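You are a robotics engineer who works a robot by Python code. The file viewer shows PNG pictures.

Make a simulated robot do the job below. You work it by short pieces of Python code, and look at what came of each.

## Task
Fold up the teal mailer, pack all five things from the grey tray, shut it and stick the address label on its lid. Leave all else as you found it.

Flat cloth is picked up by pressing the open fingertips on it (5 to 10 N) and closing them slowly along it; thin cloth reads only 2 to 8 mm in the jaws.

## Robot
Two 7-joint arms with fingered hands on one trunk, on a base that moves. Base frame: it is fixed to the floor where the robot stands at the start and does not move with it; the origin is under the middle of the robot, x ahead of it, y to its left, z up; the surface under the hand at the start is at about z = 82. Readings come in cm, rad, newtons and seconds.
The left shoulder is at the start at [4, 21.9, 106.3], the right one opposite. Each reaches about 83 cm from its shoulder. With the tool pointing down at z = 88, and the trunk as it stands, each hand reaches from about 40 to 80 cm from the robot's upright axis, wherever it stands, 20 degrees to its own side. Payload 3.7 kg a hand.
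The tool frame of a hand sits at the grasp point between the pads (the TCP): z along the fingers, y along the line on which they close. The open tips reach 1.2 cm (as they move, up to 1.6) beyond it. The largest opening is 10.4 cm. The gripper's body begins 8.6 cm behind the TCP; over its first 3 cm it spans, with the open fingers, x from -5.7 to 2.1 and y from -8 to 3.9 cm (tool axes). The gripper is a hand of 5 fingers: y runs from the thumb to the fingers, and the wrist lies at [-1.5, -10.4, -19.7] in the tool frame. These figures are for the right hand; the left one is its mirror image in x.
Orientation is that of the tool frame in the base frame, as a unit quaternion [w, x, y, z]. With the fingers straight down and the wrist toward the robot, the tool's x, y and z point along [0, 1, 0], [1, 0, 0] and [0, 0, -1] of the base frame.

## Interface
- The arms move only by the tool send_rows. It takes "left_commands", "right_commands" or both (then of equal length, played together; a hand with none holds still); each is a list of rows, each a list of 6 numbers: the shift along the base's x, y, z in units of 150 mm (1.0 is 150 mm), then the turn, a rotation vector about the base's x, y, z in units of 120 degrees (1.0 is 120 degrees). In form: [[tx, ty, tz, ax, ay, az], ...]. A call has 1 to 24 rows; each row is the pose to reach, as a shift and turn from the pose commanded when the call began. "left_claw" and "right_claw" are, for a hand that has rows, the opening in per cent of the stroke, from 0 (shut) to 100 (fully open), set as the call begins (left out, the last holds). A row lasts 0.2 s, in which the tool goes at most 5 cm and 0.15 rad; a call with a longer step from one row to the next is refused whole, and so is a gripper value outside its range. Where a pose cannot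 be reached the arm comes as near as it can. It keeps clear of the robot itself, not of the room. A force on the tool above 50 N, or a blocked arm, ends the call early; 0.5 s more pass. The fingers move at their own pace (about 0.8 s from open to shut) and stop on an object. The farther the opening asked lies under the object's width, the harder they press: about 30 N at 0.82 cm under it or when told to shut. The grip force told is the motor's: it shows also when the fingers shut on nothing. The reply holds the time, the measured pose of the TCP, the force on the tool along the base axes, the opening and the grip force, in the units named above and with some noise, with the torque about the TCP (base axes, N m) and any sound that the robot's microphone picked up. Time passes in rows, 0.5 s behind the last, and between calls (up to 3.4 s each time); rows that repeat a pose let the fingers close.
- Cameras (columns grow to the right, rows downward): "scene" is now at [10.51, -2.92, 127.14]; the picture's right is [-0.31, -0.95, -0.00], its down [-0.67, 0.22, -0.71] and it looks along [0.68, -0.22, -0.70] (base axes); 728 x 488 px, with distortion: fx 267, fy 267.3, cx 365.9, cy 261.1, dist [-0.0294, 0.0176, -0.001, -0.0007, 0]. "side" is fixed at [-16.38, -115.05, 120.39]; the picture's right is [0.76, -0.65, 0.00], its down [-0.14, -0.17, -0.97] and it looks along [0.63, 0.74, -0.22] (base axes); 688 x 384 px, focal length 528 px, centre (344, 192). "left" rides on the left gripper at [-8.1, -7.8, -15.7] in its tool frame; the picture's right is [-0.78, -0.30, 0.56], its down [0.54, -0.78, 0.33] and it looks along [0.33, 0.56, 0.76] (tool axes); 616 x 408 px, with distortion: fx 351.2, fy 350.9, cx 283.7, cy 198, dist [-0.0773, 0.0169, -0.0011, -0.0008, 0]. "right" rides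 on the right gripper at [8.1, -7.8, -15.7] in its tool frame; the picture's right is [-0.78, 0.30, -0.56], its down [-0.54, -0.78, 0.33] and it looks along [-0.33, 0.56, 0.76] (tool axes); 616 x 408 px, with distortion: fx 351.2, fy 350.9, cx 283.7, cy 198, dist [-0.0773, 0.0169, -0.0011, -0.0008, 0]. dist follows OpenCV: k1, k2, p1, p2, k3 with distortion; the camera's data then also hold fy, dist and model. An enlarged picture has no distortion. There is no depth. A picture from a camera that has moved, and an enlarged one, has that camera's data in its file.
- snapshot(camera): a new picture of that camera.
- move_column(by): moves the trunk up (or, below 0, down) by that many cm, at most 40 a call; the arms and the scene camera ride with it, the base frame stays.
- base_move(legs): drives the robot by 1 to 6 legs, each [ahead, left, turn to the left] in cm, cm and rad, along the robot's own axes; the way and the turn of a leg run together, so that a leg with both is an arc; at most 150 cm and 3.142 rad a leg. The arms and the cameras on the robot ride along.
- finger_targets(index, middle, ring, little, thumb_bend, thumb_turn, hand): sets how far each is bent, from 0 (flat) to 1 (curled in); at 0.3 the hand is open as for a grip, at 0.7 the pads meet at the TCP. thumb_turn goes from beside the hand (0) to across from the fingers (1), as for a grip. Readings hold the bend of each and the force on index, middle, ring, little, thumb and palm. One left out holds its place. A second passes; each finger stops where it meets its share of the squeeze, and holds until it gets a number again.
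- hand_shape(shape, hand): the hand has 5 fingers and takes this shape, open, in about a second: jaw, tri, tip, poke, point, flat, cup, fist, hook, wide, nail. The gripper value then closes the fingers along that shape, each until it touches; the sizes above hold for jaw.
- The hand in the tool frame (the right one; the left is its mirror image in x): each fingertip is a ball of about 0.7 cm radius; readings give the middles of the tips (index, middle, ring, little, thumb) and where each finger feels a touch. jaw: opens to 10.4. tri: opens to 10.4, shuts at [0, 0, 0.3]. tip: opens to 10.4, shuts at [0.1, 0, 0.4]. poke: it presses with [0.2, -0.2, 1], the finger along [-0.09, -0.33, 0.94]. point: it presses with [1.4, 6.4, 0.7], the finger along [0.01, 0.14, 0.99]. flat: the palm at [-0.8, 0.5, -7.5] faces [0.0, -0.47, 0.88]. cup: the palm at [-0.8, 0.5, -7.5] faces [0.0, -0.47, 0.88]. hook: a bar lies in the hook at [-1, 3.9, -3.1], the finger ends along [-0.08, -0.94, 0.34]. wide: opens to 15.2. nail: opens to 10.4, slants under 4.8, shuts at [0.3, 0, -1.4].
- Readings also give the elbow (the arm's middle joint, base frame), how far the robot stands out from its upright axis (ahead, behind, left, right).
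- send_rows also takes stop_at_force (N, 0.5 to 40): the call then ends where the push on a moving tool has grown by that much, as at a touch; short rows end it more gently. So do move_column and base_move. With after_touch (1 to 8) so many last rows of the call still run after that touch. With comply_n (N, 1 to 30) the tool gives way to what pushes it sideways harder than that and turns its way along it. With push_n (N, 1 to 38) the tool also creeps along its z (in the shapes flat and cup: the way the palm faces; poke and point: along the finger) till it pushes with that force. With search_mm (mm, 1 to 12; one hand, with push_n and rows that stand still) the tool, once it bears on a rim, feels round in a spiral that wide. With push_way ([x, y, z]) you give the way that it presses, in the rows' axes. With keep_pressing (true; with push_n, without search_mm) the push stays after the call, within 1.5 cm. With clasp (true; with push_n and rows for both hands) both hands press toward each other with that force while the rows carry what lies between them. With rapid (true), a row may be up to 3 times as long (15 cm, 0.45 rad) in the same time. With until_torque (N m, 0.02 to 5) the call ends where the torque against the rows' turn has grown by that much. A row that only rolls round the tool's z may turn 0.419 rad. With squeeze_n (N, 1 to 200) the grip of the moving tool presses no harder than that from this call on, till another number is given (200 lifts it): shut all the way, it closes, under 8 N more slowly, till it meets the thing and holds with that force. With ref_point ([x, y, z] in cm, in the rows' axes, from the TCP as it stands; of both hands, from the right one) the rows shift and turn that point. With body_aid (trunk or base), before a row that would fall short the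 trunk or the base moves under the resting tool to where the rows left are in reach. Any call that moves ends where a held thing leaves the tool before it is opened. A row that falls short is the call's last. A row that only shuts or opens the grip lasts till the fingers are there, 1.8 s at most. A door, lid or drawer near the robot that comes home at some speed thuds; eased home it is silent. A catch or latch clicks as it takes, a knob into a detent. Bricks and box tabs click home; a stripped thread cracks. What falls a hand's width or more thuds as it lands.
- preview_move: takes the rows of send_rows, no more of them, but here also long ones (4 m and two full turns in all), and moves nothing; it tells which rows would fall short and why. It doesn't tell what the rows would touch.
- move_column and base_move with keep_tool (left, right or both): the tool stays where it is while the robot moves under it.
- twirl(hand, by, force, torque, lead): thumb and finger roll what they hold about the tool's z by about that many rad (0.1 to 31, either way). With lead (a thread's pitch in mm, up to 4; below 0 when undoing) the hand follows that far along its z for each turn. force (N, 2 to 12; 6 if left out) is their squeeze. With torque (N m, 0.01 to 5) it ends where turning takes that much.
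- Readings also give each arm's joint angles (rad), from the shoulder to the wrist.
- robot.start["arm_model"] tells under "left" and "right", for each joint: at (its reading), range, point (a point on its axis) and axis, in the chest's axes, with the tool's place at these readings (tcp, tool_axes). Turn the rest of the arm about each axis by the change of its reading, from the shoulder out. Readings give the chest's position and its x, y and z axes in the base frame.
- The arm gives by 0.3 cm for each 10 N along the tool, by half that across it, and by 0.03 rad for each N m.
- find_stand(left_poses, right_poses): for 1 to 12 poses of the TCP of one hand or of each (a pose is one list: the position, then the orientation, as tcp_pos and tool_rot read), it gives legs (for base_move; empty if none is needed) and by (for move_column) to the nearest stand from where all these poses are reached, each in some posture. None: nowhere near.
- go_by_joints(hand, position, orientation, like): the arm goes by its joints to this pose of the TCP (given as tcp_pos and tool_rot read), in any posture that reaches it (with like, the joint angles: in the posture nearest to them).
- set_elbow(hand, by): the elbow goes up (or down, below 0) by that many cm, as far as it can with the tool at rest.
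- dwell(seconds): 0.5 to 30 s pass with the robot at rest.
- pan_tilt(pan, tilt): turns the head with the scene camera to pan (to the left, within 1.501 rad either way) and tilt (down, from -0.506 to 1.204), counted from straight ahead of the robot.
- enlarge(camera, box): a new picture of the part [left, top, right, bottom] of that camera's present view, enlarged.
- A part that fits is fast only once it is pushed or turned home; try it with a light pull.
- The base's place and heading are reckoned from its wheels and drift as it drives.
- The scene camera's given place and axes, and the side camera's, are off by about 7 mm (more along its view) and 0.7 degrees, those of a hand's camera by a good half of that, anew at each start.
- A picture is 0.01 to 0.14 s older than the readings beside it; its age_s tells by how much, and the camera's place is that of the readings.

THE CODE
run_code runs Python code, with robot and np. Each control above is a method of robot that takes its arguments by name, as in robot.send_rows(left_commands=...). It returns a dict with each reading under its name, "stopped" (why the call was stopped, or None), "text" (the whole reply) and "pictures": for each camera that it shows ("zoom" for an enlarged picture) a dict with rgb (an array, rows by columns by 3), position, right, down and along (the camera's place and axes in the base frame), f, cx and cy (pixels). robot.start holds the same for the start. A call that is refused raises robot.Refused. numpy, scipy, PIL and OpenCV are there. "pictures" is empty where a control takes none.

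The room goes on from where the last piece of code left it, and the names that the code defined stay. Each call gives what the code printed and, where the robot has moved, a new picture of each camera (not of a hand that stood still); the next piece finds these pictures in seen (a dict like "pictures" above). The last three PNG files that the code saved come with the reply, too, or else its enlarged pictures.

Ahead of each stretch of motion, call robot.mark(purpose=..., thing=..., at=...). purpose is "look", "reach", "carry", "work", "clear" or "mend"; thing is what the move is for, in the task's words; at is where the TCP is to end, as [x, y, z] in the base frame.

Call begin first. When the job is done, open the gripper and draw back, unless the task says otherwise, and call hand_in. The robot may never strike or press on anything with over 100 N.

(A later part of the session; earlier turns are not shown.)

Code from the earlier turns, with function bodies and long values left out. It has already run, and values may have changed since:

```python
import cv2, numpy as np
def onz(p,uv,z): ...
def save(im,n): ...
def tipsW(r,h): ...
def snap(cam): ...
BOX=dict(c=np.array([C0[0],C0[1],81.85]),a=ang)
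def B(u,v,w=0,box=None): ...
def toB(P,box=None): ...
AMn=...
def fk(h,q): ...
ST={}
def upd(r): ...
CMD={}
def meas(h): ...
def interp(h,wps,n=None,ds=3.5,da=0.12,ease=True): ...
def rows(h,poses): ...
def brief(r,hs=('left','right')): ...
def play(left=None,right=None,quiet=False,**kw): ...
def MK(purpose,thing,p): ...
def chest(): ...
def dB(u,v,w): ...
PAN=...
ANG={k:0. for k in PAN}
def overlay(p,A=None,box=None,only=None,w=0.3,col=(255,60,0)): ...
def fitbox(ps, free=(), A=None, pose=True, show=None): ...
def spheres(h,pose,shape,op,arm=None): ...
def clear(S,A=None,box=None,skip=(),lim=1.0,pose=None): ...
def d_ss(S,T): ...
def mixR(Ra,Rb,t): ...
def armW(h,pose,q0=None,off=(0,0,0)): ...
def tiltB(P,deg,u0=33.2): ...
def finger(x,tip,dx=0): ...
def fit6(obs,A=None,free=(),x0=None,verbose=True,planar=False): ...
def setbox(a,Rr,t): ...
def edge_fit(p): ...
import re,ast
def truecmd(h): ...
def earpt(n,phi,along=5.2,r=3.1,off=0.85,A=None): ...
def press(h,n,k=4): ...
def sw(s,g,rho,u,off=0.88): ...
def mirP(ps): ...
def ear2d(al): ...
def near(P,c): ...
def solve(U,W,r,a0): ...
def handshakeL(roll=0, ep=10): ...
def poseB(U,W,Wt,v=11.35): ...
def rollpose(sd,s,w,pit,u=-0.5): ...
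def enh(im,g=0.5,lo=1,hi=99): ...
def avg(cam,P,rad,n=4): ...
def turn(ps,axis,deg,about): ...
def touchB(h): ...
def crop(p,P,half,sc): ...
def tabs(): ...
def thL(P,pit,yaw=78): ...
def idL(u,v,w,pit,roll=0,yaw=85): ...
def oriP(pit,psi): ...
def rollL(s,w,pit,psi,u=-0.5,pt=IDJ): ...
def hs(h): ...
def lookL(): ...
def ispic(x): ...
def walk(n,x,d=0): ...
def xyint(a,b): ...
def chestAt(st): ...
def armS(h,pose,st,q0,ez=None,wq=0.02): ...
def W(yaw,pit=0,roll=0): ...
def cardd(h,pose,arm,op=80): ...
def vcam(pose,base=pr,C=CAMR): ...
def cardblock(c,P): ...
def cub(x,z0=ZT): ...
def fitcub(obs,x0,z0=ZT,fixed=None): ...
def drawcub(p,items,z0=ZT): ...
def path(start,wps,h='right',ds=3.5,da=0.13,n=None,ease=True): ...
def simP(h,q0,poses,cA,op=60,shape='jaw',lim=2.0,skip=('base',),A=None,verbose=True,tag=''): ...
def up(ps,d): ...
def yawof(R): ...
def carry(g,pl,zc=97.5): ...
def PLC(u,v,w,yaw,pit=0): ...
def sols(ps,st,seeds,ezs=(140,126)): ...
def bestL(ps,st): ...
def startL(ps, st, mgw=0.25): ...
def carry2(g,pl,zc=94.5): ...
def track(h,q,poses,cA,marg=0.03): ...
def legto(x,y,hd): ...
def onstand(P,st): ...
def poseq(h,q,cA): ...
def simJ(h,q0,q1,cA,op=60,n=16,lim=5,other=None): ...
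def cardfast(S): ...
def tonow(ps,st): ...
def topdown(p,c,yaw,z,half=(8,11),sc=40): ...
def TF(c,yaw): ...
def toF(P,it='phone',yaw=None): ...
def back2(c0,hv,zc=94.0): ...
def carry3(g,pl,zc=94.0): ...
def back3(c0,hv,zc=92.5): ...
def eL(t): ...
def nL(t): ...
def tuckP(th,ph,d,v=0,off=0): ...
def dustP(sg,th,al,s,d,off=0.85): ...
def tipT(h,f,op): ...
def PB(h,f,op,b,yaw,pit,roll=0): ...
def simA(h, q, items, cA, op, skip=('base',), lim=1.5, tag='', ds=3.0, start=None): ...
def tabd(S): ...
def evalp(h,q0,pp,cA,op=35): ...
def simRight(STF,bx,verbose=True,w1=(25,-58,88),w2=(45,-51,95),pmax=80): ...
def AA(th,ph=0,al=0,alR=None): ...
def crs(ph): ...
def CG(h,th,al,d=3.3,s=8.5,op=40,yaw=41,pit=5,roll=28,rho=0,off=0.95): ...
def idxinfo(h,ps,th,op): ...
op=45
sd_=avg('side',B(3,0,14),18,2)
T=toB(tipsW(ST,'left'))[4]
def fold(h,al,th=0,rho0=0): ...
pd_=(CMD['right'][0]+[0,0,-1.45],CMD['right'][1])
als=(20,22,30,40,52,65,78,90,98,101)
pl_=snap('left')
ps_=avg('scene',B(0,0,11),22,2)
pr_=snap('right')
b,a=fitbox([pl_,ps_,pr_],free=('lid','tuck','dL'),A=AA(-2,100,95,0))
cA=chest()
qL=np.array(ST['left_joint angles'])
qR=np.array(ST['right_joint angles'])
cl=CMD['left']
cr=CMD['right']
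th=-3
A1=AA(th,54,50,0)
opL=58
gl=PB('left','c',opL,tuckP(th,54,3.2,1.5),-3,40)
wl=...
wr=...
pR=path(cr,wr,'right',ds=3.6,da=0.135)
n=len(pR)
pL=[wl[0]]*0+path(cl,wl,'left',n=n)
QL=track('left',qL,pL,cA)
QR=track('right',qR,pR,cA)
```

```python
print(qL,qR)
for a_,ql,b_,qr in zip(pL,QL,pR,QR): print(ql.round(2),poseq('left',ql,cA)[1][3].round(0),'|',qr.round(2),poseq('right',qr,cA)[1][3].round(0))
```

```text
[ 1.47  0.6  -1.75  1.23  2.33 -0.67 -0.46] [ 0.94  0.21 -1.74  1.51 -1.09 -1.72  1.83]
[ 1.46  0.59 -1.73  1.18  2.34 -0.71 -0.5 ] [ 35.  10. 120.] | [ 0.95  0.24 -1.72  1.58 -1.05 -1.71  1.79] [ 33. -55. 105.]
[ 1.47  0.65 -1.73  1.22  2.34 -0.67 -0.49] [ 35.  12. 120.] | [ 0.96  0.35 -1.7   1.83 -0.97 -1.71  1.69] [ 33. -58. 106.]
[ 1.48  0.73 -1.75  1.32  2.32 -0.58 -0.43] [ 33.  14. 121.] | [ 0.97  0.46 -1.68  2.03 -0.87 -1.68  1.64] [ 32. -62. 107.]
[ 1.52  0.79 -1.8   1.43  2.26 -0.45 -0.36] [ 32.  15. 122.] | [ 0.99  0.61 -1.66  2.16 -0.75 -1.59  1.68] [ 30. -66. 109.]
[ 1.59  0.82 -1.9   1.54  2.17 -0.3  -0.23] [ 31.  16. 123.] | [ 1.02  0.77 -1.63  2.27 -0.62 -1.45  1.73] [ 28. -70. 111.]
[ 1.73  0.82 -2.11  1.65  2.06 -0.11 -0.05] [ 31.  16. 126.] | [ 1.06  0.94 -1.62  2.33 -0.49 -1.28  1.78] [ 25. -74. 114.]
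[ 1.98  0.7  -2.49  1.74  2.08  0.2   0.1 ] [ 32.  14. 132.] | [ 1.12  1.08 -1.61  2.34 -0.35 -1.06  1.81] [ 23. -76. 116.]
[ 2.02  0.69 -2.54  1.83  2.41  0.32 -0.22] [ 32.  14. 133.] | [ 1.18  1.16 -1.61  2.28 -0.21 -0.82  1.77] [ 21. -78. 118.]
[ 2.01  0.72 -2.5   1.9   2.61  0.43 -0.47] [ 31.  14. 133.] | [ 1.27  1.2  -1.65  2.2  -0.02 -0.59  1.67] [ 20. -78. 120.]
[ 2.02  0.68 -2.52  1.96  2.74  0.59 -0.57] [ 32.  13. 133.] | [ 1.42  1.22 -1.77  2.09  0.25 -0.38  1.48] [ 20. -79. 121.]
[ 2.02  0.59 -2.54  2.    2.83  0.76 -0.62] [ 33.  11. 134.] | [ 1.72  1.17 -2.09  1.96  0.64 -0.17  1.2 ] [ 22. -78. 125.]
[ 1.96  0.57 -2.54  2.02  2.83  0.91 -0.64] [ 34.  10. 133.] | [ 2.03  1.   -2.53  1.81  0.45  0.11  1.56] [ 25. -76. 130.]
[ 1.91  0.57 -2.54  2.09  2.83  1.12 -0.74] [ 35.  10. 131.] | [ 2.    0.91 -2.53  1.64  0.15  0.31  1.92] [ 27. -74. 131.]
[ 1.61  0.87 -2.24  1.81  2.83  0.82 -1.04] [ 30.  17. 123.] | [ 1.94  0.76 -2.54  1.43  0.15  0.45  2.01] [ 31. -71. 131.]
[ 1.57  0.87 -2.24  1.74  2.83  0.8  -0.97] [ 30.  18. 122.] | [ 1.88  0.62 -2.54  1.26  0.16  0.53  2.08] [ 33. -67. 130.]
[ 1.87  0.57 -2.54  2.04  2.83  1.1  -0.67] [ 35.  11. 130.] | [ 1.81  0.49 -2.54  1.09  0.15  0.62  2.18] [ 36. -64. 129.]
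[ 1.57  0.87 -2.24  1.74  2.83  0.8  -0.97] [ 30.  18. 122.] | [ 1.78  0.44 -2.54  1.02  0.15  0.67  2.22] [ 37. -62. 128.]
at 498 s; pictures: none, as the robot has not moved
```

```python
STN=(*ST['chest position'][:2],np.degrees(ST['robot x, y, heading'][2]),ST['chest position'][2])
def swivel(h,q,dz):
    ps,arm=poseq(h,q,cA); z0=arm[3][2]; q=np.array(q,float)
    for _ in range(200):
        t,R,P,Ax=fk(h,q); J=np.r_[np.cross(Ax,t-P).T/100,Ax.T]; N=np.linalg.svd(J)[2][-1]
        e=np.zeros(7); e[:3]=np.cross(Ax[:3],P[3]-P[:3])[:,2]; g=e@N; z=P[3][2]+cA[0][2]
        if abs(z-z0-dz)<0.1 or abs(g)<1: break
        q=track(h,q+N*np.clip((z0+dz-z)/g,-0.05,0.05),[ps],cA)[0]
    return q
def rep(h,q0,legs,tag=''):
    q=q0; cur=poseq(h,q0,cA)[0]; lo,hi=AMn[h]['rg'].T; s=tag
    for nm,w in legs:
        pp=path(cur,w,h,ds=3,da=0.1); Q=np.array([q]+track(h,q,pp,cA)); d=np.minimum(Q-lo,hi-Q); q=Q[-1]; cur=w[-1]; ps,arm=poseq(h,q,cA)
        s+=' | %s mg%.2f(j%d) dq%.2f q6 %.1f ez%d e%.1f'%(nm,d.min(),d.min(0).argmin()+1,np.abs(np.diff(Q,axis=0)).max(),np.abs(Q[:,5]).min(),arm[3][2],np.linalg.norm(ps[0]-cur[0]))
    print(s); return q
lowR=[CG('right',t_,98,3.3,8.5,op,rho=rho) for t_,rho in [(0,5),(20,18),(40,32),(58,44)]]
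lowL=[CG('left',t_,98,3.3,8.5,op,rho=rho) for t_,rho in [(0,5),(20,18),(40,32),(58,44)]]
for dz in (0,-3,-6,-9):
    rep('right',swivel('right',qR,dz),[('go',wr),('fold',[fold('right',x,th) for x in (30,60,98)]),('low',lowR)],f'R{dz}')
for dz in (0,-5,-10,-15,-20):
    rep('left',swivel('left',qL,dz),[('go',wl),('back',wl[::-1][1:]+[cl]),('low',lowL)],f'L{dz}')
```

```text
R0 | go mg0.03(j3) dq0.51 q6 0.1 ez128 e0.0 | fold mg0.03(j3) dq0.15 q6 0.3 ez130 e0.0 | low mg0.12(j3) dq0.20 q6 0.0 ez112 e0.0
R-3 | go mg0.03(j3) dq0.66 q6 0.0 ez137 e16.5 | fold mg0.03(j3) dq1.50 q6 0.1 ez130 e0.0 | low mg0.10(j3) dq0.21 q6 0.0 ez111 e0.0
R-6 | go mg0.16(j4) dq0.63 q6 0.3 ez119 e0.0 | fold mg0.68(j5) dq0.15 q6 0.5 ez120 e0.0 | low mg0.52(j3) dq0.49 q6 0.1 ez106 e0.0
R-9 | go mg0.16(j4) dq0.38 q6 0.4 ez115 e0.0 | fold mg0.98(j5) dq0.15 q6 0.7 ez115 e0.0 | low mg0.60(j4) dq0.29 q6 0.2 ez105 e0.0
L0 | go mg0.03(j3) dq0.55 q6 0.1 ez120 e20.4 | back mg0.03(j3) dq0.57 q6 0.1 ez122 e0.0 | low mg0.35(j5) dq0.20 q6 0.0 ez110 e0.0
L-5 | go mg0.46(j4) dq0.41 q6 0.4 ez105 e0.0 | back mg0.46(j4) dq0.52 q6 0.3 ez117 e0.0 | low mg0.48(j3) dq0.28 q6 0.0 ez118 e0.0
L-10 | go mg0.46(j4) dq0.25 q6 0.6 ez99 e0.0 | back mg0.46(j4) dq0.26 q6 0.6 ez112 e0.0 | low mg0.76(j4) dq0.14 q6 0.2 ez106 e0.0
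L-15 | go mg0.35(j2) dq0.22 q6 0.9 ez95 e0.0 | back mg0.35(j2) dq0.23 q6 0.9 ez106 e0.0 | low mg0.76(j4) dq0.14 q6 0.6 ez97 e0.0
L-20 | go mg0.03(j2) dq0.20 q6 0.9 ez95 e0.0 | back mg0.03(j2) dq0.20 q6 0.9 ez103 e0.0 | low mg0.51(j6) dq0.14 q6 1.0 ez93 e0.0
at 498 s; pictures: none, as the robot has not moved
```

```python
for h,dz in (('left',-13),('right',-10)):
    q=swivel(h,np.array(ST[h+'_joint angles']),dz); ps,arm=poseq(h,q,cA); S=spheres(h,ps,'jaw',45,arm); print(h,q.round(2),arm[3].round(0),round(tabd(S),1),clear(S,AA(-3,99,96,0),None,('base','tuck','lid','dL'),3))
MK('reach','tuck flap of the mailer',meas('left')[0])
r=upd(robot.set_elbow(hand='left',by=-13)); brief(r)
MK('reach','right dust flap of the mailer',meas('right')[0])
r=upd(robot.set_elbow(hand='right',by=-10)); brief(r)
print(ST['left_joint angles'],ST['left_elbow'],ST['right_joint angles'],ST['right_elbow'],ST['chest position'])
```

```text
left [ 0.94  0.43 -0.7   1.22  1.45 -1.18 -0.26] [ 33.   6. 107.] 14.5 {'card': 49.0, 'table': 14.5}
right [ 0.4   0.1  -1.    1.51 -1.69 -1.15  1.73] [ 21. -51.  95.] 8.3 {'card': 24.6, 'table': 8.3}
t 499.8 stopped: None
  left B [ 6.5   9.08 15.84] err [-0.13  0.25  0.05] rot 0.007 F [4.9, 2.2, 0.4] T [-0.03, -0.01, 0.05] w 4.79 ff [3.2, 0.0, 0.0, 0.0, 1.6, 0.1]
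  right B [ 4.67  0.99 20.15] err [-0.2   0.01  0.81] rot 0.029 F [-3.4, -3.0, 15.3] T [-0.13, -0.37, 0.0] w 0.02 ff [21.6, 8.6, 4.5, 0.0, 19.2, 0.1]
  > left_touch: [[-0.81, 2.83, 0.49], -, -, -, [-0.32, -2.99, 0.48]]
  > right_touch: [[0.63, 0.19, 0.53], [-1.1, 0.2, 0.74], [-2.8, -0.03, 0.21], -, [0.06, -0.28, -0.02]]
t 501.2 stopped: None
  left B [ 6.46  9.1  15.86] err [-0.18  0.28  0.07] rot 0.007 F [4.9, 2.2, -0.2] T [0.03, 0.01, 0.08] w 4.71 ff [3.4, 0.0, 0.0, 0.0, 1.5, 0.0]
  right B [ 4.58  1.07 20.28] err [-0.29  0.09  0.94] rot 0.026 F [-2.8, -2.5, 12.4] T [-0.15, -0.32, 0.02] w 0.02 ff [19.5, 7.9, 4.0, 0.1, 18.8, 0.0]
  > left_touch: [[-0.75, 2.78, 0.51], -, -, -, [-0.32, -2.95, 0.53]]
  > right_touch: [[0.57, 0.2, 0.61], [-1.09, 0.23, 0.59], [-2.77, 0.03, 0.27], -, [0.02, -0.3, 0.0]]
[0.96, 0.45, -0.754, 1.227, 1.485, -1.147, -0.255] [33.1, 6.59, 108.01] [0.403, 0.099, -1.014, 1.508, -1.672, -1.15, 1.714] [21.28, -51.3, 94.9] [4.08, -27.71, 123.66]
at 501 s; pictures: scene, side
```

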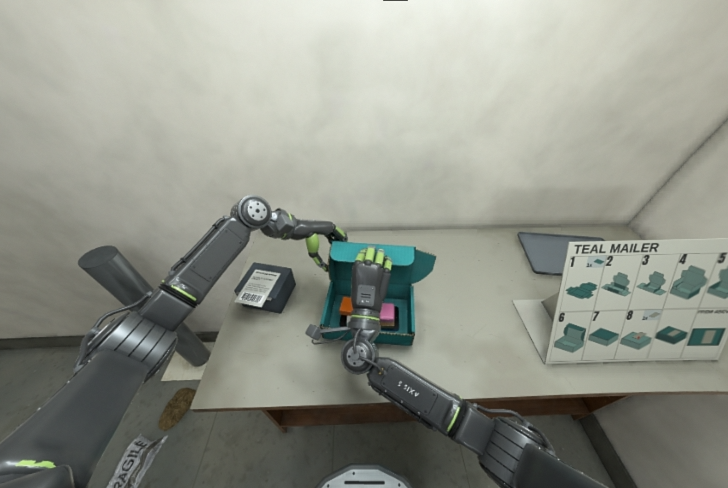

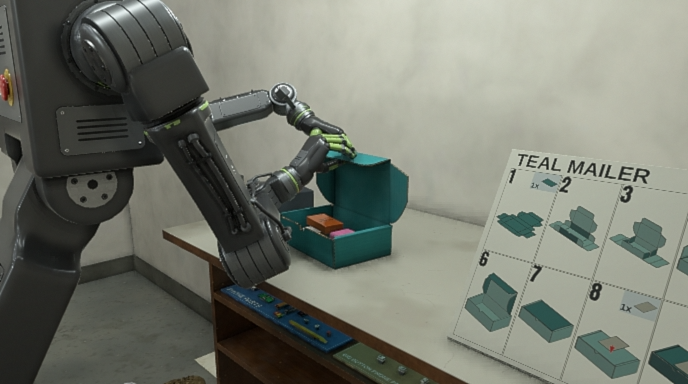

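```python
print(truecmd('left'),truecmd('right'),toB(CMD['left'][0]),toB(CMD['right'][0]))
cA=chest(); qL=np.array(ST['left_joint angles']); qR=np.array(ST['right_joint angles']); cl=CMD['left']; cr=CMD['right']
wl[0]=(cl[0]+dB(0.7,2.2,0.2),cl[1]); wr[0]=(np.r_[cr[0][:2],81.85+21.0],cr[1])
wr[-1]=CG('right',th,0,4.4,8.0,op,pit=2,roll=24,off=2.1)
pR=[wr[0]]+path(wr[0],wr[1:],'right',ds=3.6,da=0.135); n=len(pR)
pL=[(cl[0]+dB(0.5,0.7,0),cl[1])]+path((cl[0]+dB(0.5,0.7,0),cl[1]),wl,'left',n=n-1)
_,w1,_=simP('right',qR,path(cr,wr,'right',ds=0.8,da=0.04)[6:],cA,op=48,A=A1,lim=1.5,tag='R')
_,w2,_=simP('left',qL,path(cl,wl,'left',ds=0.8,da=0.04)[5:],cA,op=opL,A=A1,lim=1.5,tag='L')
QL=track('left',qL,pL,cA); QR=track('right',qR,pR,cA)
dd=[round(d_ss(spheres('left',a_,'jaw',opL,poseq('left',ql,cA)[1]),spheres('right',b_,'jaw',50,poseq('right',qr,cA)[1])),1) for a_,b_,ql,qr in zip(pL,pR,QL,QR)]; print(min(dd))
t=robot.preview_move(left_commands=rows('left',pL),right_commands=rows('right',pR))['text']; print(t[:120])
if 'every row is in reach' in t and min(dd)>3 and min(v[0] for v in list(w1.values())+list(w2.values()))>0:
    MK('reach','right dust flap of the mailer',pR[-1][0])
    r=play(left=pL,right=pR,left_claw=opL,right_claw=op+2)
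    pl_=snap('left'); ps_=avg('scene',B(0,0,11),22,2); pr_=snap('right'); sd_=avg('side',B(3,0,14),18,2)
    b,a=fitbox([pl_,ps_,pr_],free=('lid','tuck','dL','dR'),A=A1)
    save(overlay(pl_,a,b),'a.png'); save(overlay(pr_,a,b),'b.png'); save(overlay(ps_,a,b),'c.png')
```

```text
[ 0.   -0.14 -0.14] [ 0.26 -0.09 -1.03] [ 6.47  8.97 15.72] [ 4.85  1.01 19.25]
R n 54 mg (0.16, 4, 17) err 0.0 dq 0.29 ez 93..115>114 {'tuck': (0.3, (-1.0, 3.0, 0.0), 0), 'card': (5.3, 41), 'wall': (20.6, 53), 'dR': (0.6, (1.0, 3.0, 0.0), 40)}
L n 32 mg (0.46, 4, 22) err 0.0 dq 0.10 ez 96..107>96 {'lid': (0.5, (-1.0, 4.0, 0.0), 7), 'dL': (0.2, (-0.0, -4.0, 0.0), 0), 'card': (37.8, 31), 'wall': (23.7, 0), 'tuck': (1.0, (-1.0, 4.0, 0.0), 6)}
6.2
every row is in reach
left fingertips at the last pose, as now bent (base frame): [[62.7, -29.1, 106.3], [62.8, -27.5, 1
t 505.8 stopped: None
  left B [ 5.52  1.67 22.7 ] err [0.17 0.16 0.03] rot 0.014 F [-0.5, 0.7, 0.9] T [0.0, 0.0, -0.05] w 6.04 ff [0.0, 0.0, 0.0, 0.0, 0.0, 0.0]
  right B [ 12.31 -12.65  14.82] err [0.03 0.01 0.11] rot 0.024 F [-0.5, -0.3, 0.0] T [-0.01, -0.01, 0.03] w 4.76 ff [0.0, 0.0, 0.0, 0.1, 0.0, 0.1]
  > left joints allow a turn about the tool's z of: [4.712, -0.698]
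  > right joints allow a turn about the tool's z of: [1.92, -0.524]
shift [ 0.01 -0.49  0.  ] yaw -4.95 {'lid': np.float64(-2.7), 'tuck': np.float64(53.1), 'dL': np.float64(51.5), 'dR': np.float64(1.3)} cost 23817 16117
at 506 s; pictures: scene, right, left, side, a.png, b.png, c.png
```

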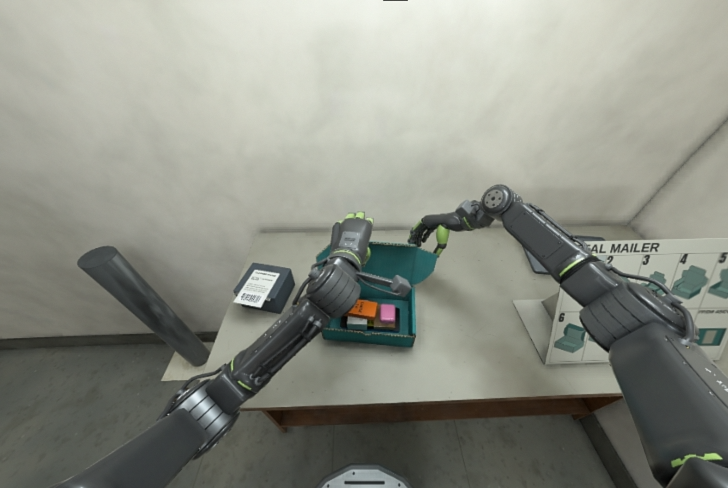

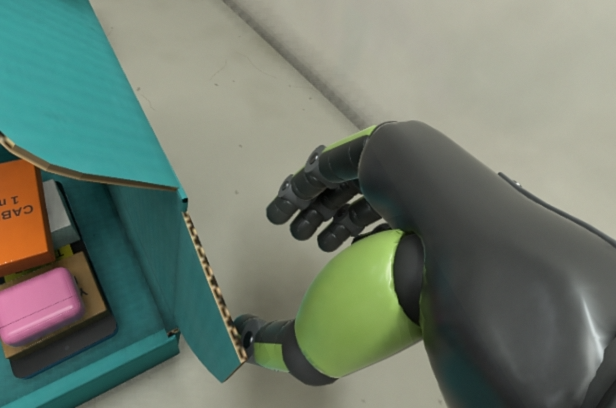

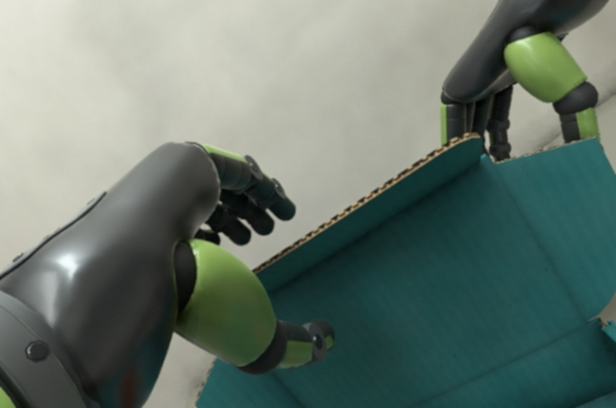

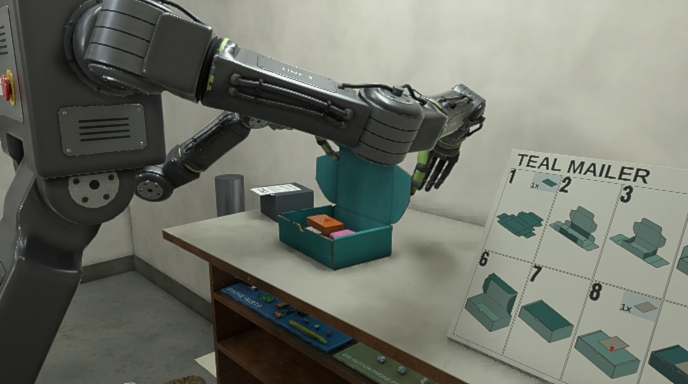

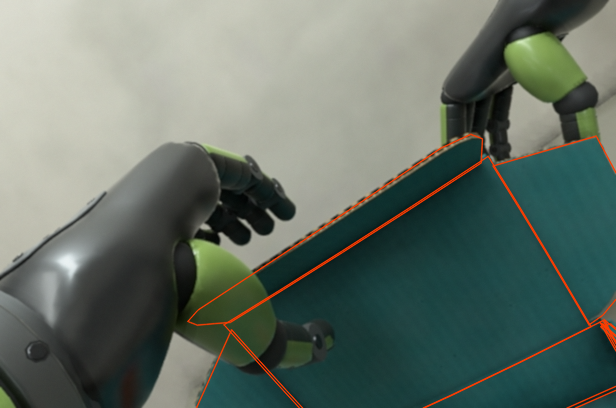

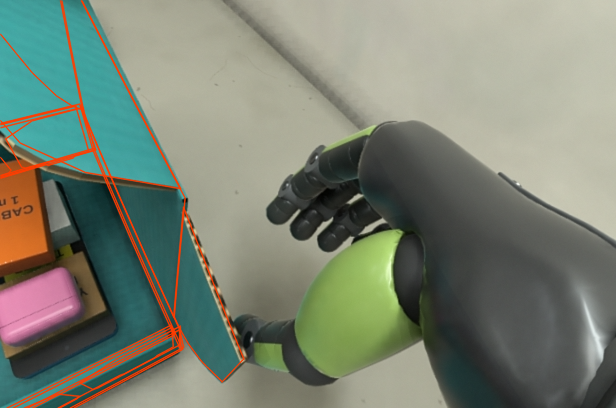

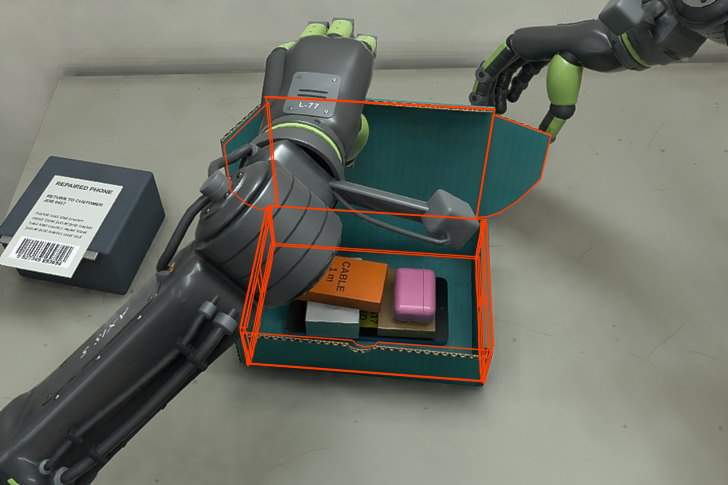

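```python
BOX.update(b); ANG.update(a)
gl=PB('left','c',0,tuckP(-5,54,3.2,1.8),-2,41)
MK('work','tuck flap of the mailer',gl[0])
r=play(left=[gl]*3,left_claw=0,squeeze_n=20)
opR=op+2
def fold(h,al,th=0,rho0=0,op_=None):
    return CG(h,th,al,np.interp(al,[0,19,35,55,100],[4.3,4.1,3.7,3.35,2.95]),np.interp(al,[0,100],[8.0,8.5]),op_ or opR,pit=np.interp(al,[0,40],[2,5]),roll=np.interp(al,[0,60],[24,28]),rho=rho0+np.interp(al,[30,98],[0,5]),off=np.interp(al,[0,19,100],[1.5,0.95,0.95]))
gp=PB('left','c',0,tuckP(-3,69,3.2,1.8)-[0,0,0.8],-2,42)
if r['left_gripper_force']>10:
    als=(0,5,12,20,30,40,52,65,78,90,98,101)
    pR=[fold('right',x,-3) for x in als]; pL=interp('left',[gp],n=2,ease=False); pL+=[gp]*(len(als)-2)
    print(np.round(pR[0][0]-CMD['right'][0],2), idxinfo('right',pR[-1],-3,opR))
    MK('work','right dust flap of the mailer',pR[-1][0])
    r=play(left=pL,right=pR)
    pl_=snap('left'); ps_=avg('scene',B(0,0,11),22,2); pr_=snap('right')
    b,a=fitbox([pl_,ps_,pr_],free=('lid','tuck','dR'),A=AA(-3,68,51.5,97))
    save(overlay(pr_,a,b),'b.png'); save(overlay(ps_,a,b),'c.png')
```

```text
t 506.9 stopped: None
  left B [ 5.94  1.72 22.64] err [ 0.04 -0.09 -0.08] rot 0.009 F [0.0, -0.1, 0.1] T [0.01, 0.0, 0.02] w 3.36 ff [0.0, 0.0, 0.0, 0.0, 0.0, 0.0]
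  > left_mean force: [0.17, -0.11, 0.19]
  > right_mean force: [0.44, 0.05, -0.19]
  > left joints allow a turn about the tool's z of: [4.712, -0.698]
at 507 s; pictures: scene, left, side
```

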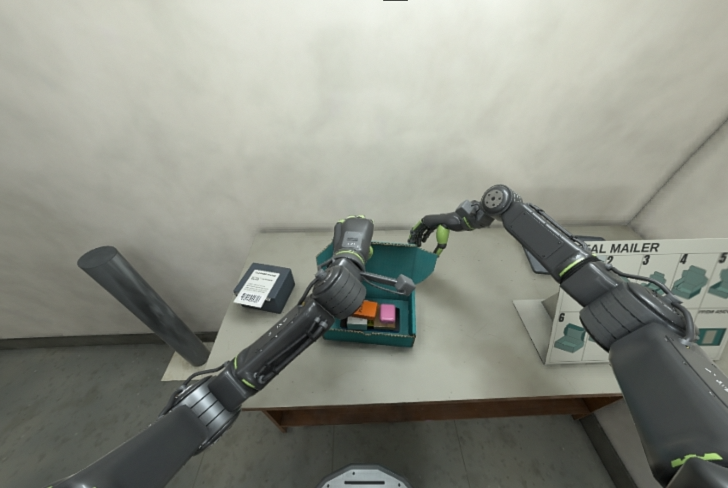

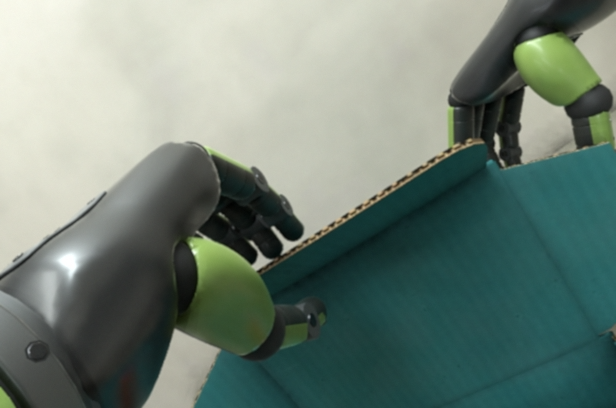

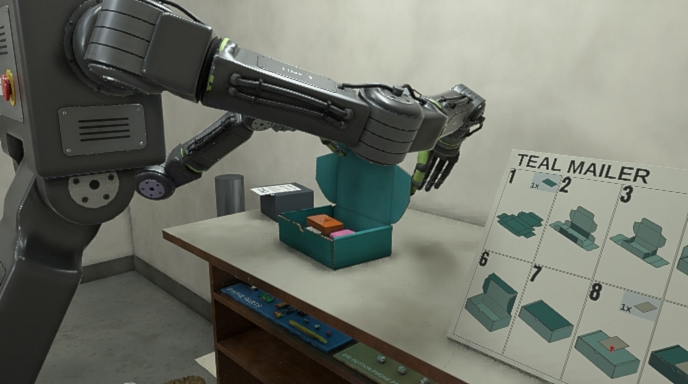

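```python
p=snap('left'); save(p['rgb'],'a.png')
t=robot.preview_move(left_commands=[[0,0,0,0,0,0]])['text']
T=np.array(ast.literal_eval(re.search(r'left fingertips at the last pose[^\[]*(\[\[.*?\]\])',t).group(1))); gap=np.linalg.norm(T[0]-T[4]); print('gap',gap)
als=(0,5,12,20,30,40,52,65,78,90,98,101)
pR=[fold('right',x,-3) for x in als]
print(np.round(pR[0][0]-CMD['right'][0],2), idxinfo('right',pR[-1],-3,opR))
if gap<2.3:
    MK('work','right dust flap of the mailer',pR[-1][0])
    r=play(left=interp('left',[gp],n=2,ease=False),right=interp('right',[pR[0]],n=2,ease=False))
    if r['left_gripper_force']>10 and r['left_ft_force'][2]>8:
        r=play(right=pR[1:])
        print(r['left_ft_force'])
    pl_=snap('left'); ps_=avg('scene',B(0,0,11),22,2); pr_=snap('right')
    b,a=fitbox([pl_,ps_,pr_],free=('lid','tuck','dR'),A=AA(-3,68,51.5,97))
    save(overlay(pr_,a,b),'b.png'); save(overlay(ps_,a,b),'c.png')
```

```text
gap 1.7832554500126998
[-0.38 -0.15  0.03] [(np.float64(0.54), np.float64(9.8), np.float64(6.2)), (np.float64(1.62), np.float64(9.1), np.float64(7.3))]
t 508.8 stopped: None
  left B [ 5.04  1.96 22.24] err [0.13 0.15 1.08] rot 0.023 F [1.0, 2.3, 15.4] T [0.05, -0.44, -0.04] w 0.15 ff [22.3, 4.9, 7.3, 0.1, 20.0, 0.0]
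  right B [ 11.54 -12.61  14.79] err [-0.21 -0.12  0.05] rot 0.020 F [0.5, -0.4, -0.8] T [0.0, 0.02, 0.03] w 4.76 ff [0.1, 0.0, 0.0, 0.0, 0.1, 0.0]
  > left_touch: [[-0.83, 0.21, 0.62], [1.07, 0.19, 0.62], [2.73, 0.03, 0.34], -, [-0.09, -0.38, 0.01]]
  > left joints allow a turn about the tool's z of: [5.061, -0.698]
  > right joints allow a turn about the tool's z of: [2.094, -0.524]
t 511.5 stopped: None
  right B [ 7.07 -8.68 15.8 ] err [-0.13 -0.03 -0.04] rot 0.028 F [-0.5, -3.0, -2.5] T [0.02, -0.05, 0.07] w 4.97 ff [0.0, 0.0, 0.0, 0.0, 2.8, 0.1]
  > left_touch: [[-1.05, 0.09, 0.68], [1.1, 0.15, 0.6], [2.79, 0.03, 0.13], -, [-0.1, -0.41, 0.06]]
  > right_touch: [-, -, -, -, [0.43, -2.92, 0.62]]
  > right joints allow a turn about the tool's z of: [2.618, -1.047]
[0.9, 4.7, 14.9]
shift [-0.13  0.1   0.  ] yaw -5.52 {'lid': np.float64(-0.7), 'tuck': np.float64(68.6), 'dR': np.float64(96.5)} cost 21065 20394
at 512 s; pictures: scene, right, left, side, a.png, b.png, c.png
```

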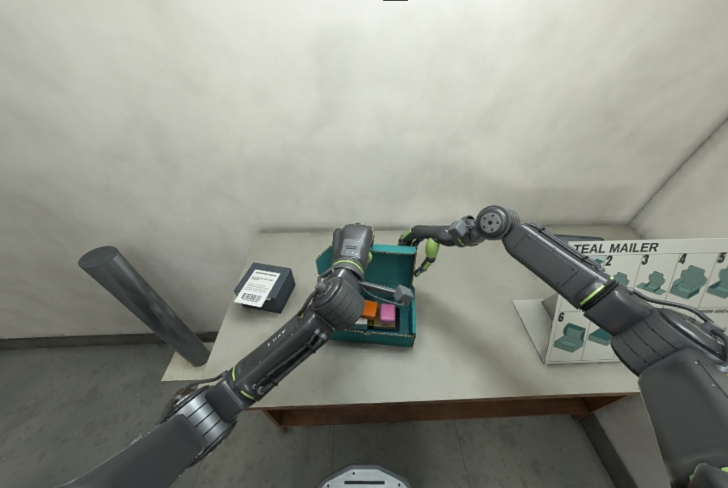

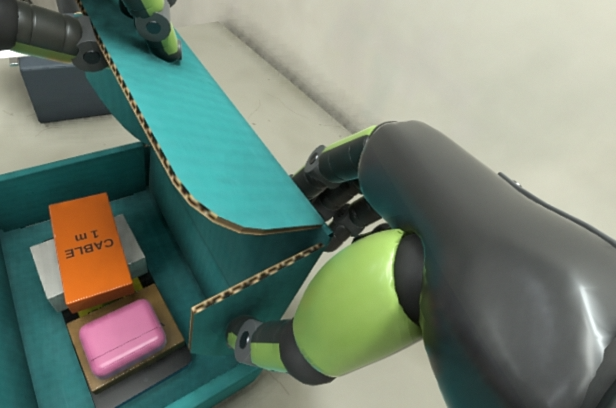

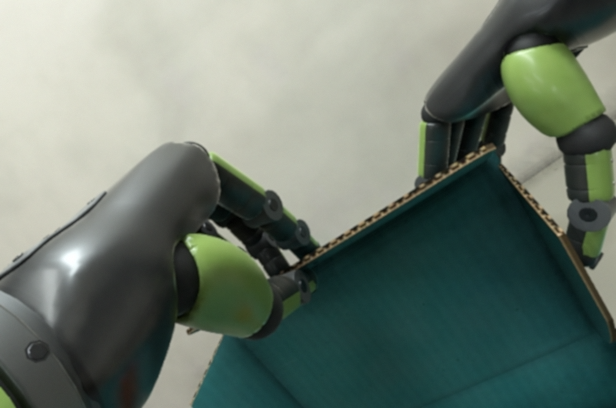

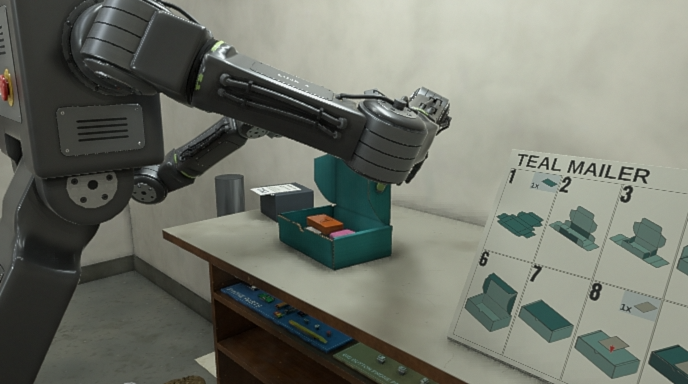

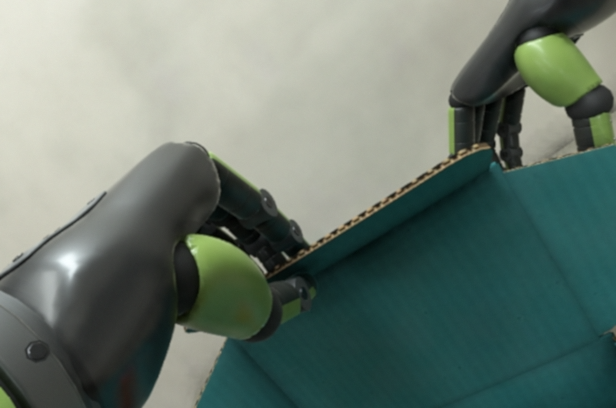

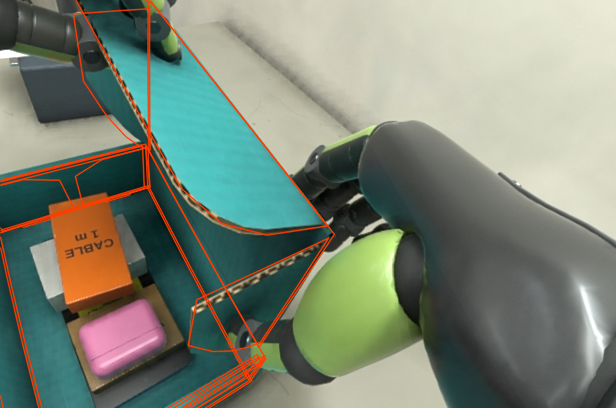

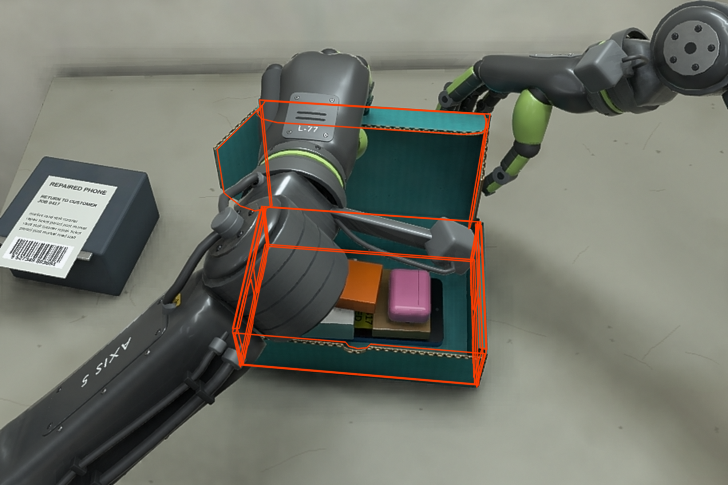

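```python
BOX['c']=BOX['c']+dB(-0.08,0.0,0); BOX['a']=np.radians(-5.3)
cA=chest(); qL=np.array(ST['left_joint angles']); cl=CMD['left']; cr=CMD['right']; th=-4
def fold(h,al,th=0,s=8.6):
    return CG(h,th,al,np.interp(al,[45,60,100],[3.7,3.45,2.95]),s,opR,pit=5,roll=28,rho=np.interp(al,[30,98],[0,5]),off=0.95)
w0=PB('left','c',opR,tuckP(-4.5,55,3.2,1.8),-2,41)
wl=[PB('left','t',opR,(2.2,8.5,20.1),-10,40,-3),PB('left','t',opR,(1.9,14.0,20.2),-24,32,-12),PB('left','t',opR,(3.9,16.2,17.2),-35,15,-23),CG('left',th,50,3.8,9.0,opR,rho=1,off=1.7)]
pL=[w0,w0]+path(w0,wl,'left',ds=3.0,da=0.13,ease=False)+[fold('left',x,th,s_) for x,s_ in ((56,8.9),(70,8.8),(84,8.7),(95,8.6),(100,8.55))]
_,w2,_=simP('left',qL,path(w0,wl,'left',ds=0.7,da=0.04),cA,op=opR,A=AA(-5,54,51.5,97),lim=1.5,tag='L')
simP('left',qL,pL,cA,op=opR,A=AA(-5,54,51.5,97),skip=tuple(PAN))
dr=(cr[0]+[0,0,-0.35],cr[1]); pR=[dr]*len(pL); print(len(pL))
if min(v[0] for v in w2.values())>0.1:
    MK('reach','left dust flap of the mailer',pL[-1][0])
    r=play(left=pL,right=pR,left_claw=opR)
    pl_=snap('left'); ps_=avg('scene',B(0,0,11),22,2); pr_=snap('right')
    b,a=fitbox([pl_,ps_,pr_],free=('lid','tuck','dL','dR'),A=AA(-4,54,97,97))
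    save(overlay(pl_,a,b),'a.png'); save(overlay(pr_,a,b),'b.png'); save(overlay(ps_,a,b),'c.png')
```

```text
L n 36 mg (0.47, 4, 10) err 0.0 dq 0.11 ez 98..111>111 {'card': (37.7, 0), 'wall': (21.6, 35), 'tuck': (0.6, (-1.0, 3.0, 0.0), 14), 'dL': (0.6, (0.0, -3.0, 0.0), 35), 'lid': (0.8, (-1.0, 3.0, 0.0), 31)}
 n 18 mg (0.47, 4, 4) err 0.0 dq 0.29 ez 98..112>110 {'card': (37.1, 0), 'wall': (21.6, 12)}
18
t 515.6 stopped: None
  left B [ 7.45  8.9  15.89] err [ 0.08  0.19 -0.05] rot 0.010 F [1.2, 1.9, -0.2] T [0.0, 0.02, -0.09] w 5.04 ff [0.0, 0.0, 0.0, 0.0, 2.8, 0.0]
  right B [ 7.45 -8.61 15.58] err [0.1  0.   0.09] rot 0.028 F [-0.1, -1.7, -0.6] T [-0.01, 0.02, 0.05] w 4.91 ff [0.0, 0.0, 0.0, 0.1, 1.8, 0.0]
  > left_touch: [-, -, -, -, [-0.29, -2.91, 0.5]]
  > right_touch: [-, -, -, -, [0.55, -2.93, 0.49]]
  > left joints allow a turn about the tool's z of: [0.698, -2.443]
  > right joints allow a turn about the tool's z of: [2.618, -1.047]
shift [-0.22  0.95  0.  ] yaw -4.45 {'lid': np.float64(-2.9), 'tuck': np.float64(59.9), 'dL': np.float64(98.5), 'dR': np.float64(83.4)} cost 42141 33559
at 516 s; pictures: scene, left, side, a.png, b.png, c.png
```

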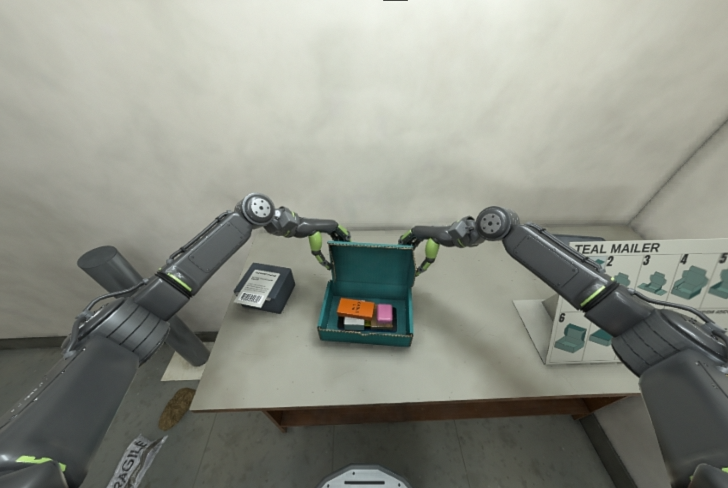

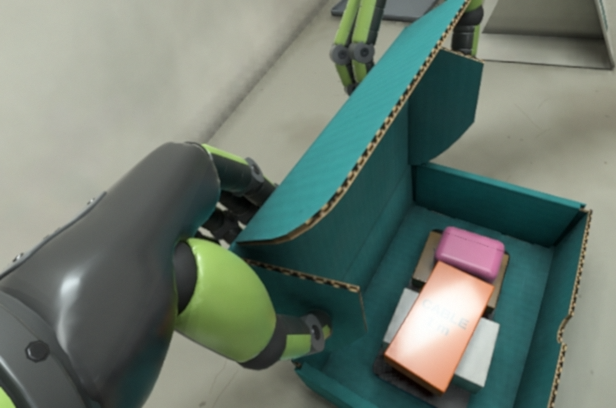

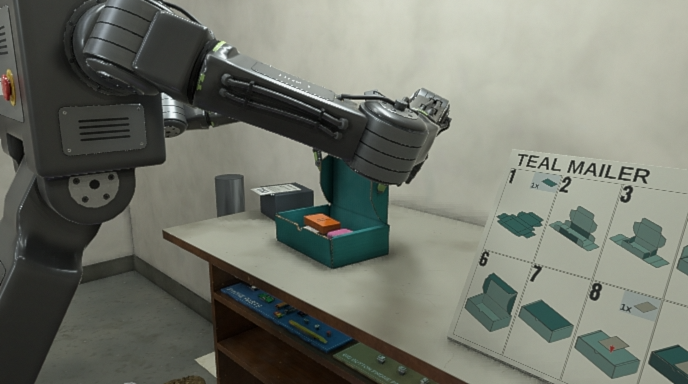

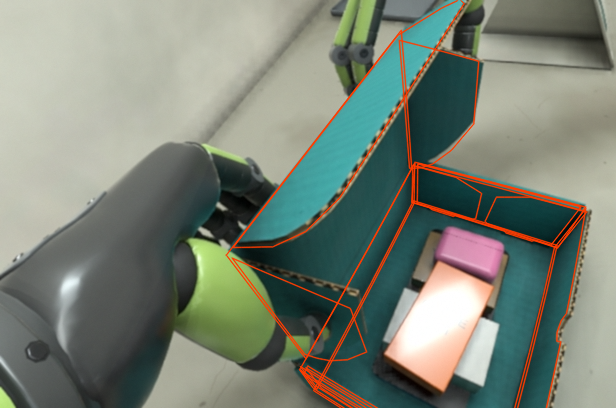

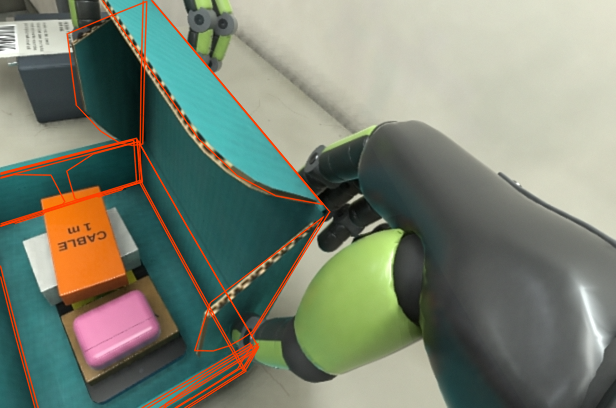

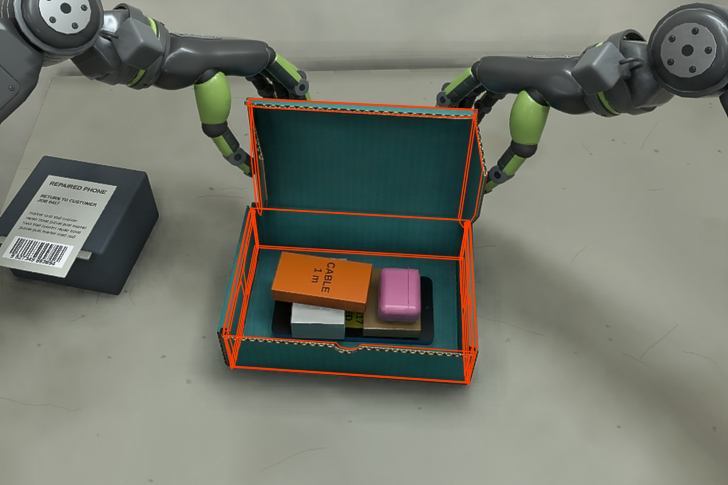

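```python
BOX.update(b); a['dL']=107
b,a=fitbox([pl_,ps_,pr_],free=('lid','tuck','dR'),A=a); BOX.update(b); ANG.update(a)
for h in('left','right'): print(h,toB(tipsW(ST,h))[[0,1,4]].round(2).tolist())
# direct corner measurements from the two hand cameras
print('front corners',toB(onz(ps_,(228,334),88.3)).round(2),toB(onz(ps_,(473,352),88.3)).round(2))
z=avg('scene',B(6,0,9),15,4); save(overlay(z,a),'a.png'); save(enh(z['rgb'],0.7),'b.png')
```

```text
shift [0.05 0.03 0.  ] yaw -4.69 {'lid': np.float64(-2.6), 'tuck': np.float64(59.2), 'dR': np.float64(82.8)} cost 33346 33203
left [[9.69, 5.24, 16.22], [10.68, 6.43, 15.64], [5.09, 9.84, 15.1]]
right [[9.53, -7.07, 15.84], [10.59, -8.22, 15.19], [4.96, -11.57, 14.9]]
front corners [[-7.31 10.64  6.45]] [[ -7.4  -10.96   6.45]]
at 516 s; pictures: a.png, b.png
```

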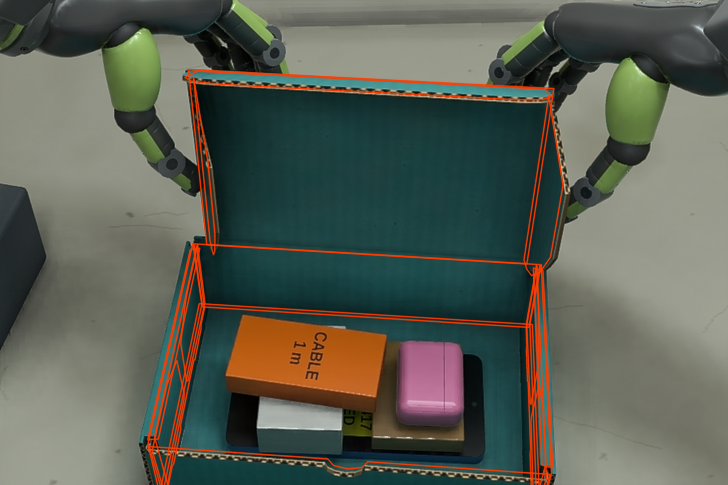

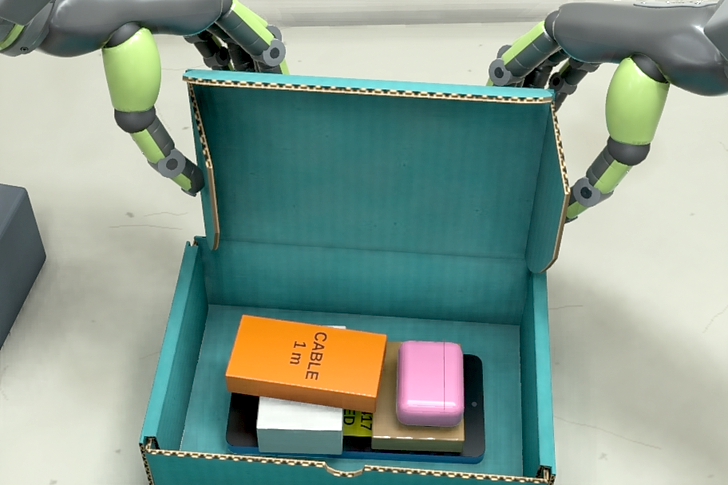

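```python
cA=chest(); qL=np.array(ST['left_joint angles']); qR=np.array(ST['right_joint angles'])
def low(h,t):
    return CG(h,t,98.5,np.interp(t,[-5,5,60],[3.1,3.5,3.4]),np.interp(t,[-5,30,60],[8.6,8.45,8.55]),opR,rho=np.interp(t,[-5,0,20,40,60],[5,6,18,31,44]))
ts=(-5,-2,3,9,15,21,26,30,31)
pL=[low('left',t) for t in ts]; pR=[low('right',t) for t in ts]
rep('left',qL,[('a',pL),('b',[low('left',t) for t in (40,50,60)])]); rep('right',qR,[('a',pR),('b',[low('right',t) for t in (40,50,60)])])
print([idxinfo('left',low('left',t),t,opR)[0] for t in (-5,5,30,60)]); print((pL[0][0]-CMD['left'][0]).round(2),(pR[0][0]-CMD['right'][0]).round(2))
MK('work','lid of the mailer',low('right',60)[0])
r=play(left=pL,right=pR)
pl_=snap('left'); ps_=avg('scene',B(0,0,11),22,2); pr_=snap('right'); sd_=avg('side',B(3,0,10),18,2)
b,a=fitbox([pl_,ps_,pr_],free=('lid','tuck','back'),A=AA(30,56,98,98))
save(overlay(pr_,a,b),'b.png'); save(overlay(ps_,a,b),'c.png'); save(enh(sd_['rgb'],0.7),'a.png')
```

```text
| a mg0.84(j4) dq0.17 q6 0.7 ez106 e0.0 | b mg0.73(j4) dq0.11 q6 0.3 ez104 e0.0
 | a mg0.68(j4) dq0.15 q6 0.5 ez109 e0.0 | b mg0.60(j4) dq0.16 q6 0.3 ez103 e0.0
[(np.float64(0.36), np.float64(10.1), np.float64(6.3)), (np.float64(0.09), np.float64(9.6), np.float64(6.2)), (np.float64(0.24), np.float64(8.7), np.float64(6.2)), (np.float64(0.26), np.float64(7.9), np.float64(6.2))]
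[-0.14  1.14  0.1 ] [0.05 0.91 0.55]
t 518.4 stopped: None
  left B [ 2.15  8.94 13.64] err [0.11 0.23 0.2 ] rot 0.009 F [1.6, 1.4, 0.8] T [0.05, 0.03, -0.02] w 4.95 ff [1.1, 0.1, 0.0, 0.0, 1.3, 0.0]
  right B [ 2.07 -8.61 13.47] err [0.03 0.1  0.03] rot 0.027 F [1.5, -2.7, 2.2] T [0.01, -0.02, 0.04] w 4.95 ff [1.8, 0.0, 0.1, 0.0, 1.9, 0.0]
  > left_touch: [[-0.89, 2.76, 0.59], -, -, -, [-0.35, -2.89, 0.59]]
  > right_touch: [[0.96, 2.77, 0.64], -, -, -, [0.5, -2.8, 0.61]]
  > left joints allow a turn about the tool's z of: [2.618, -3.142]
  > right joints allow a turn about the tool's z of: [2.793, 0.0]
shift [-1.02  0.19  0.  ] yaw -2.82 {'lid': np.float64(24.1), 'tuck': np.float64(59.3), 'back': np.float64(87.7)} cost 41640 22347
at 518 s; pictures: scene, right, left, side, b.png, c.png, a.png
```

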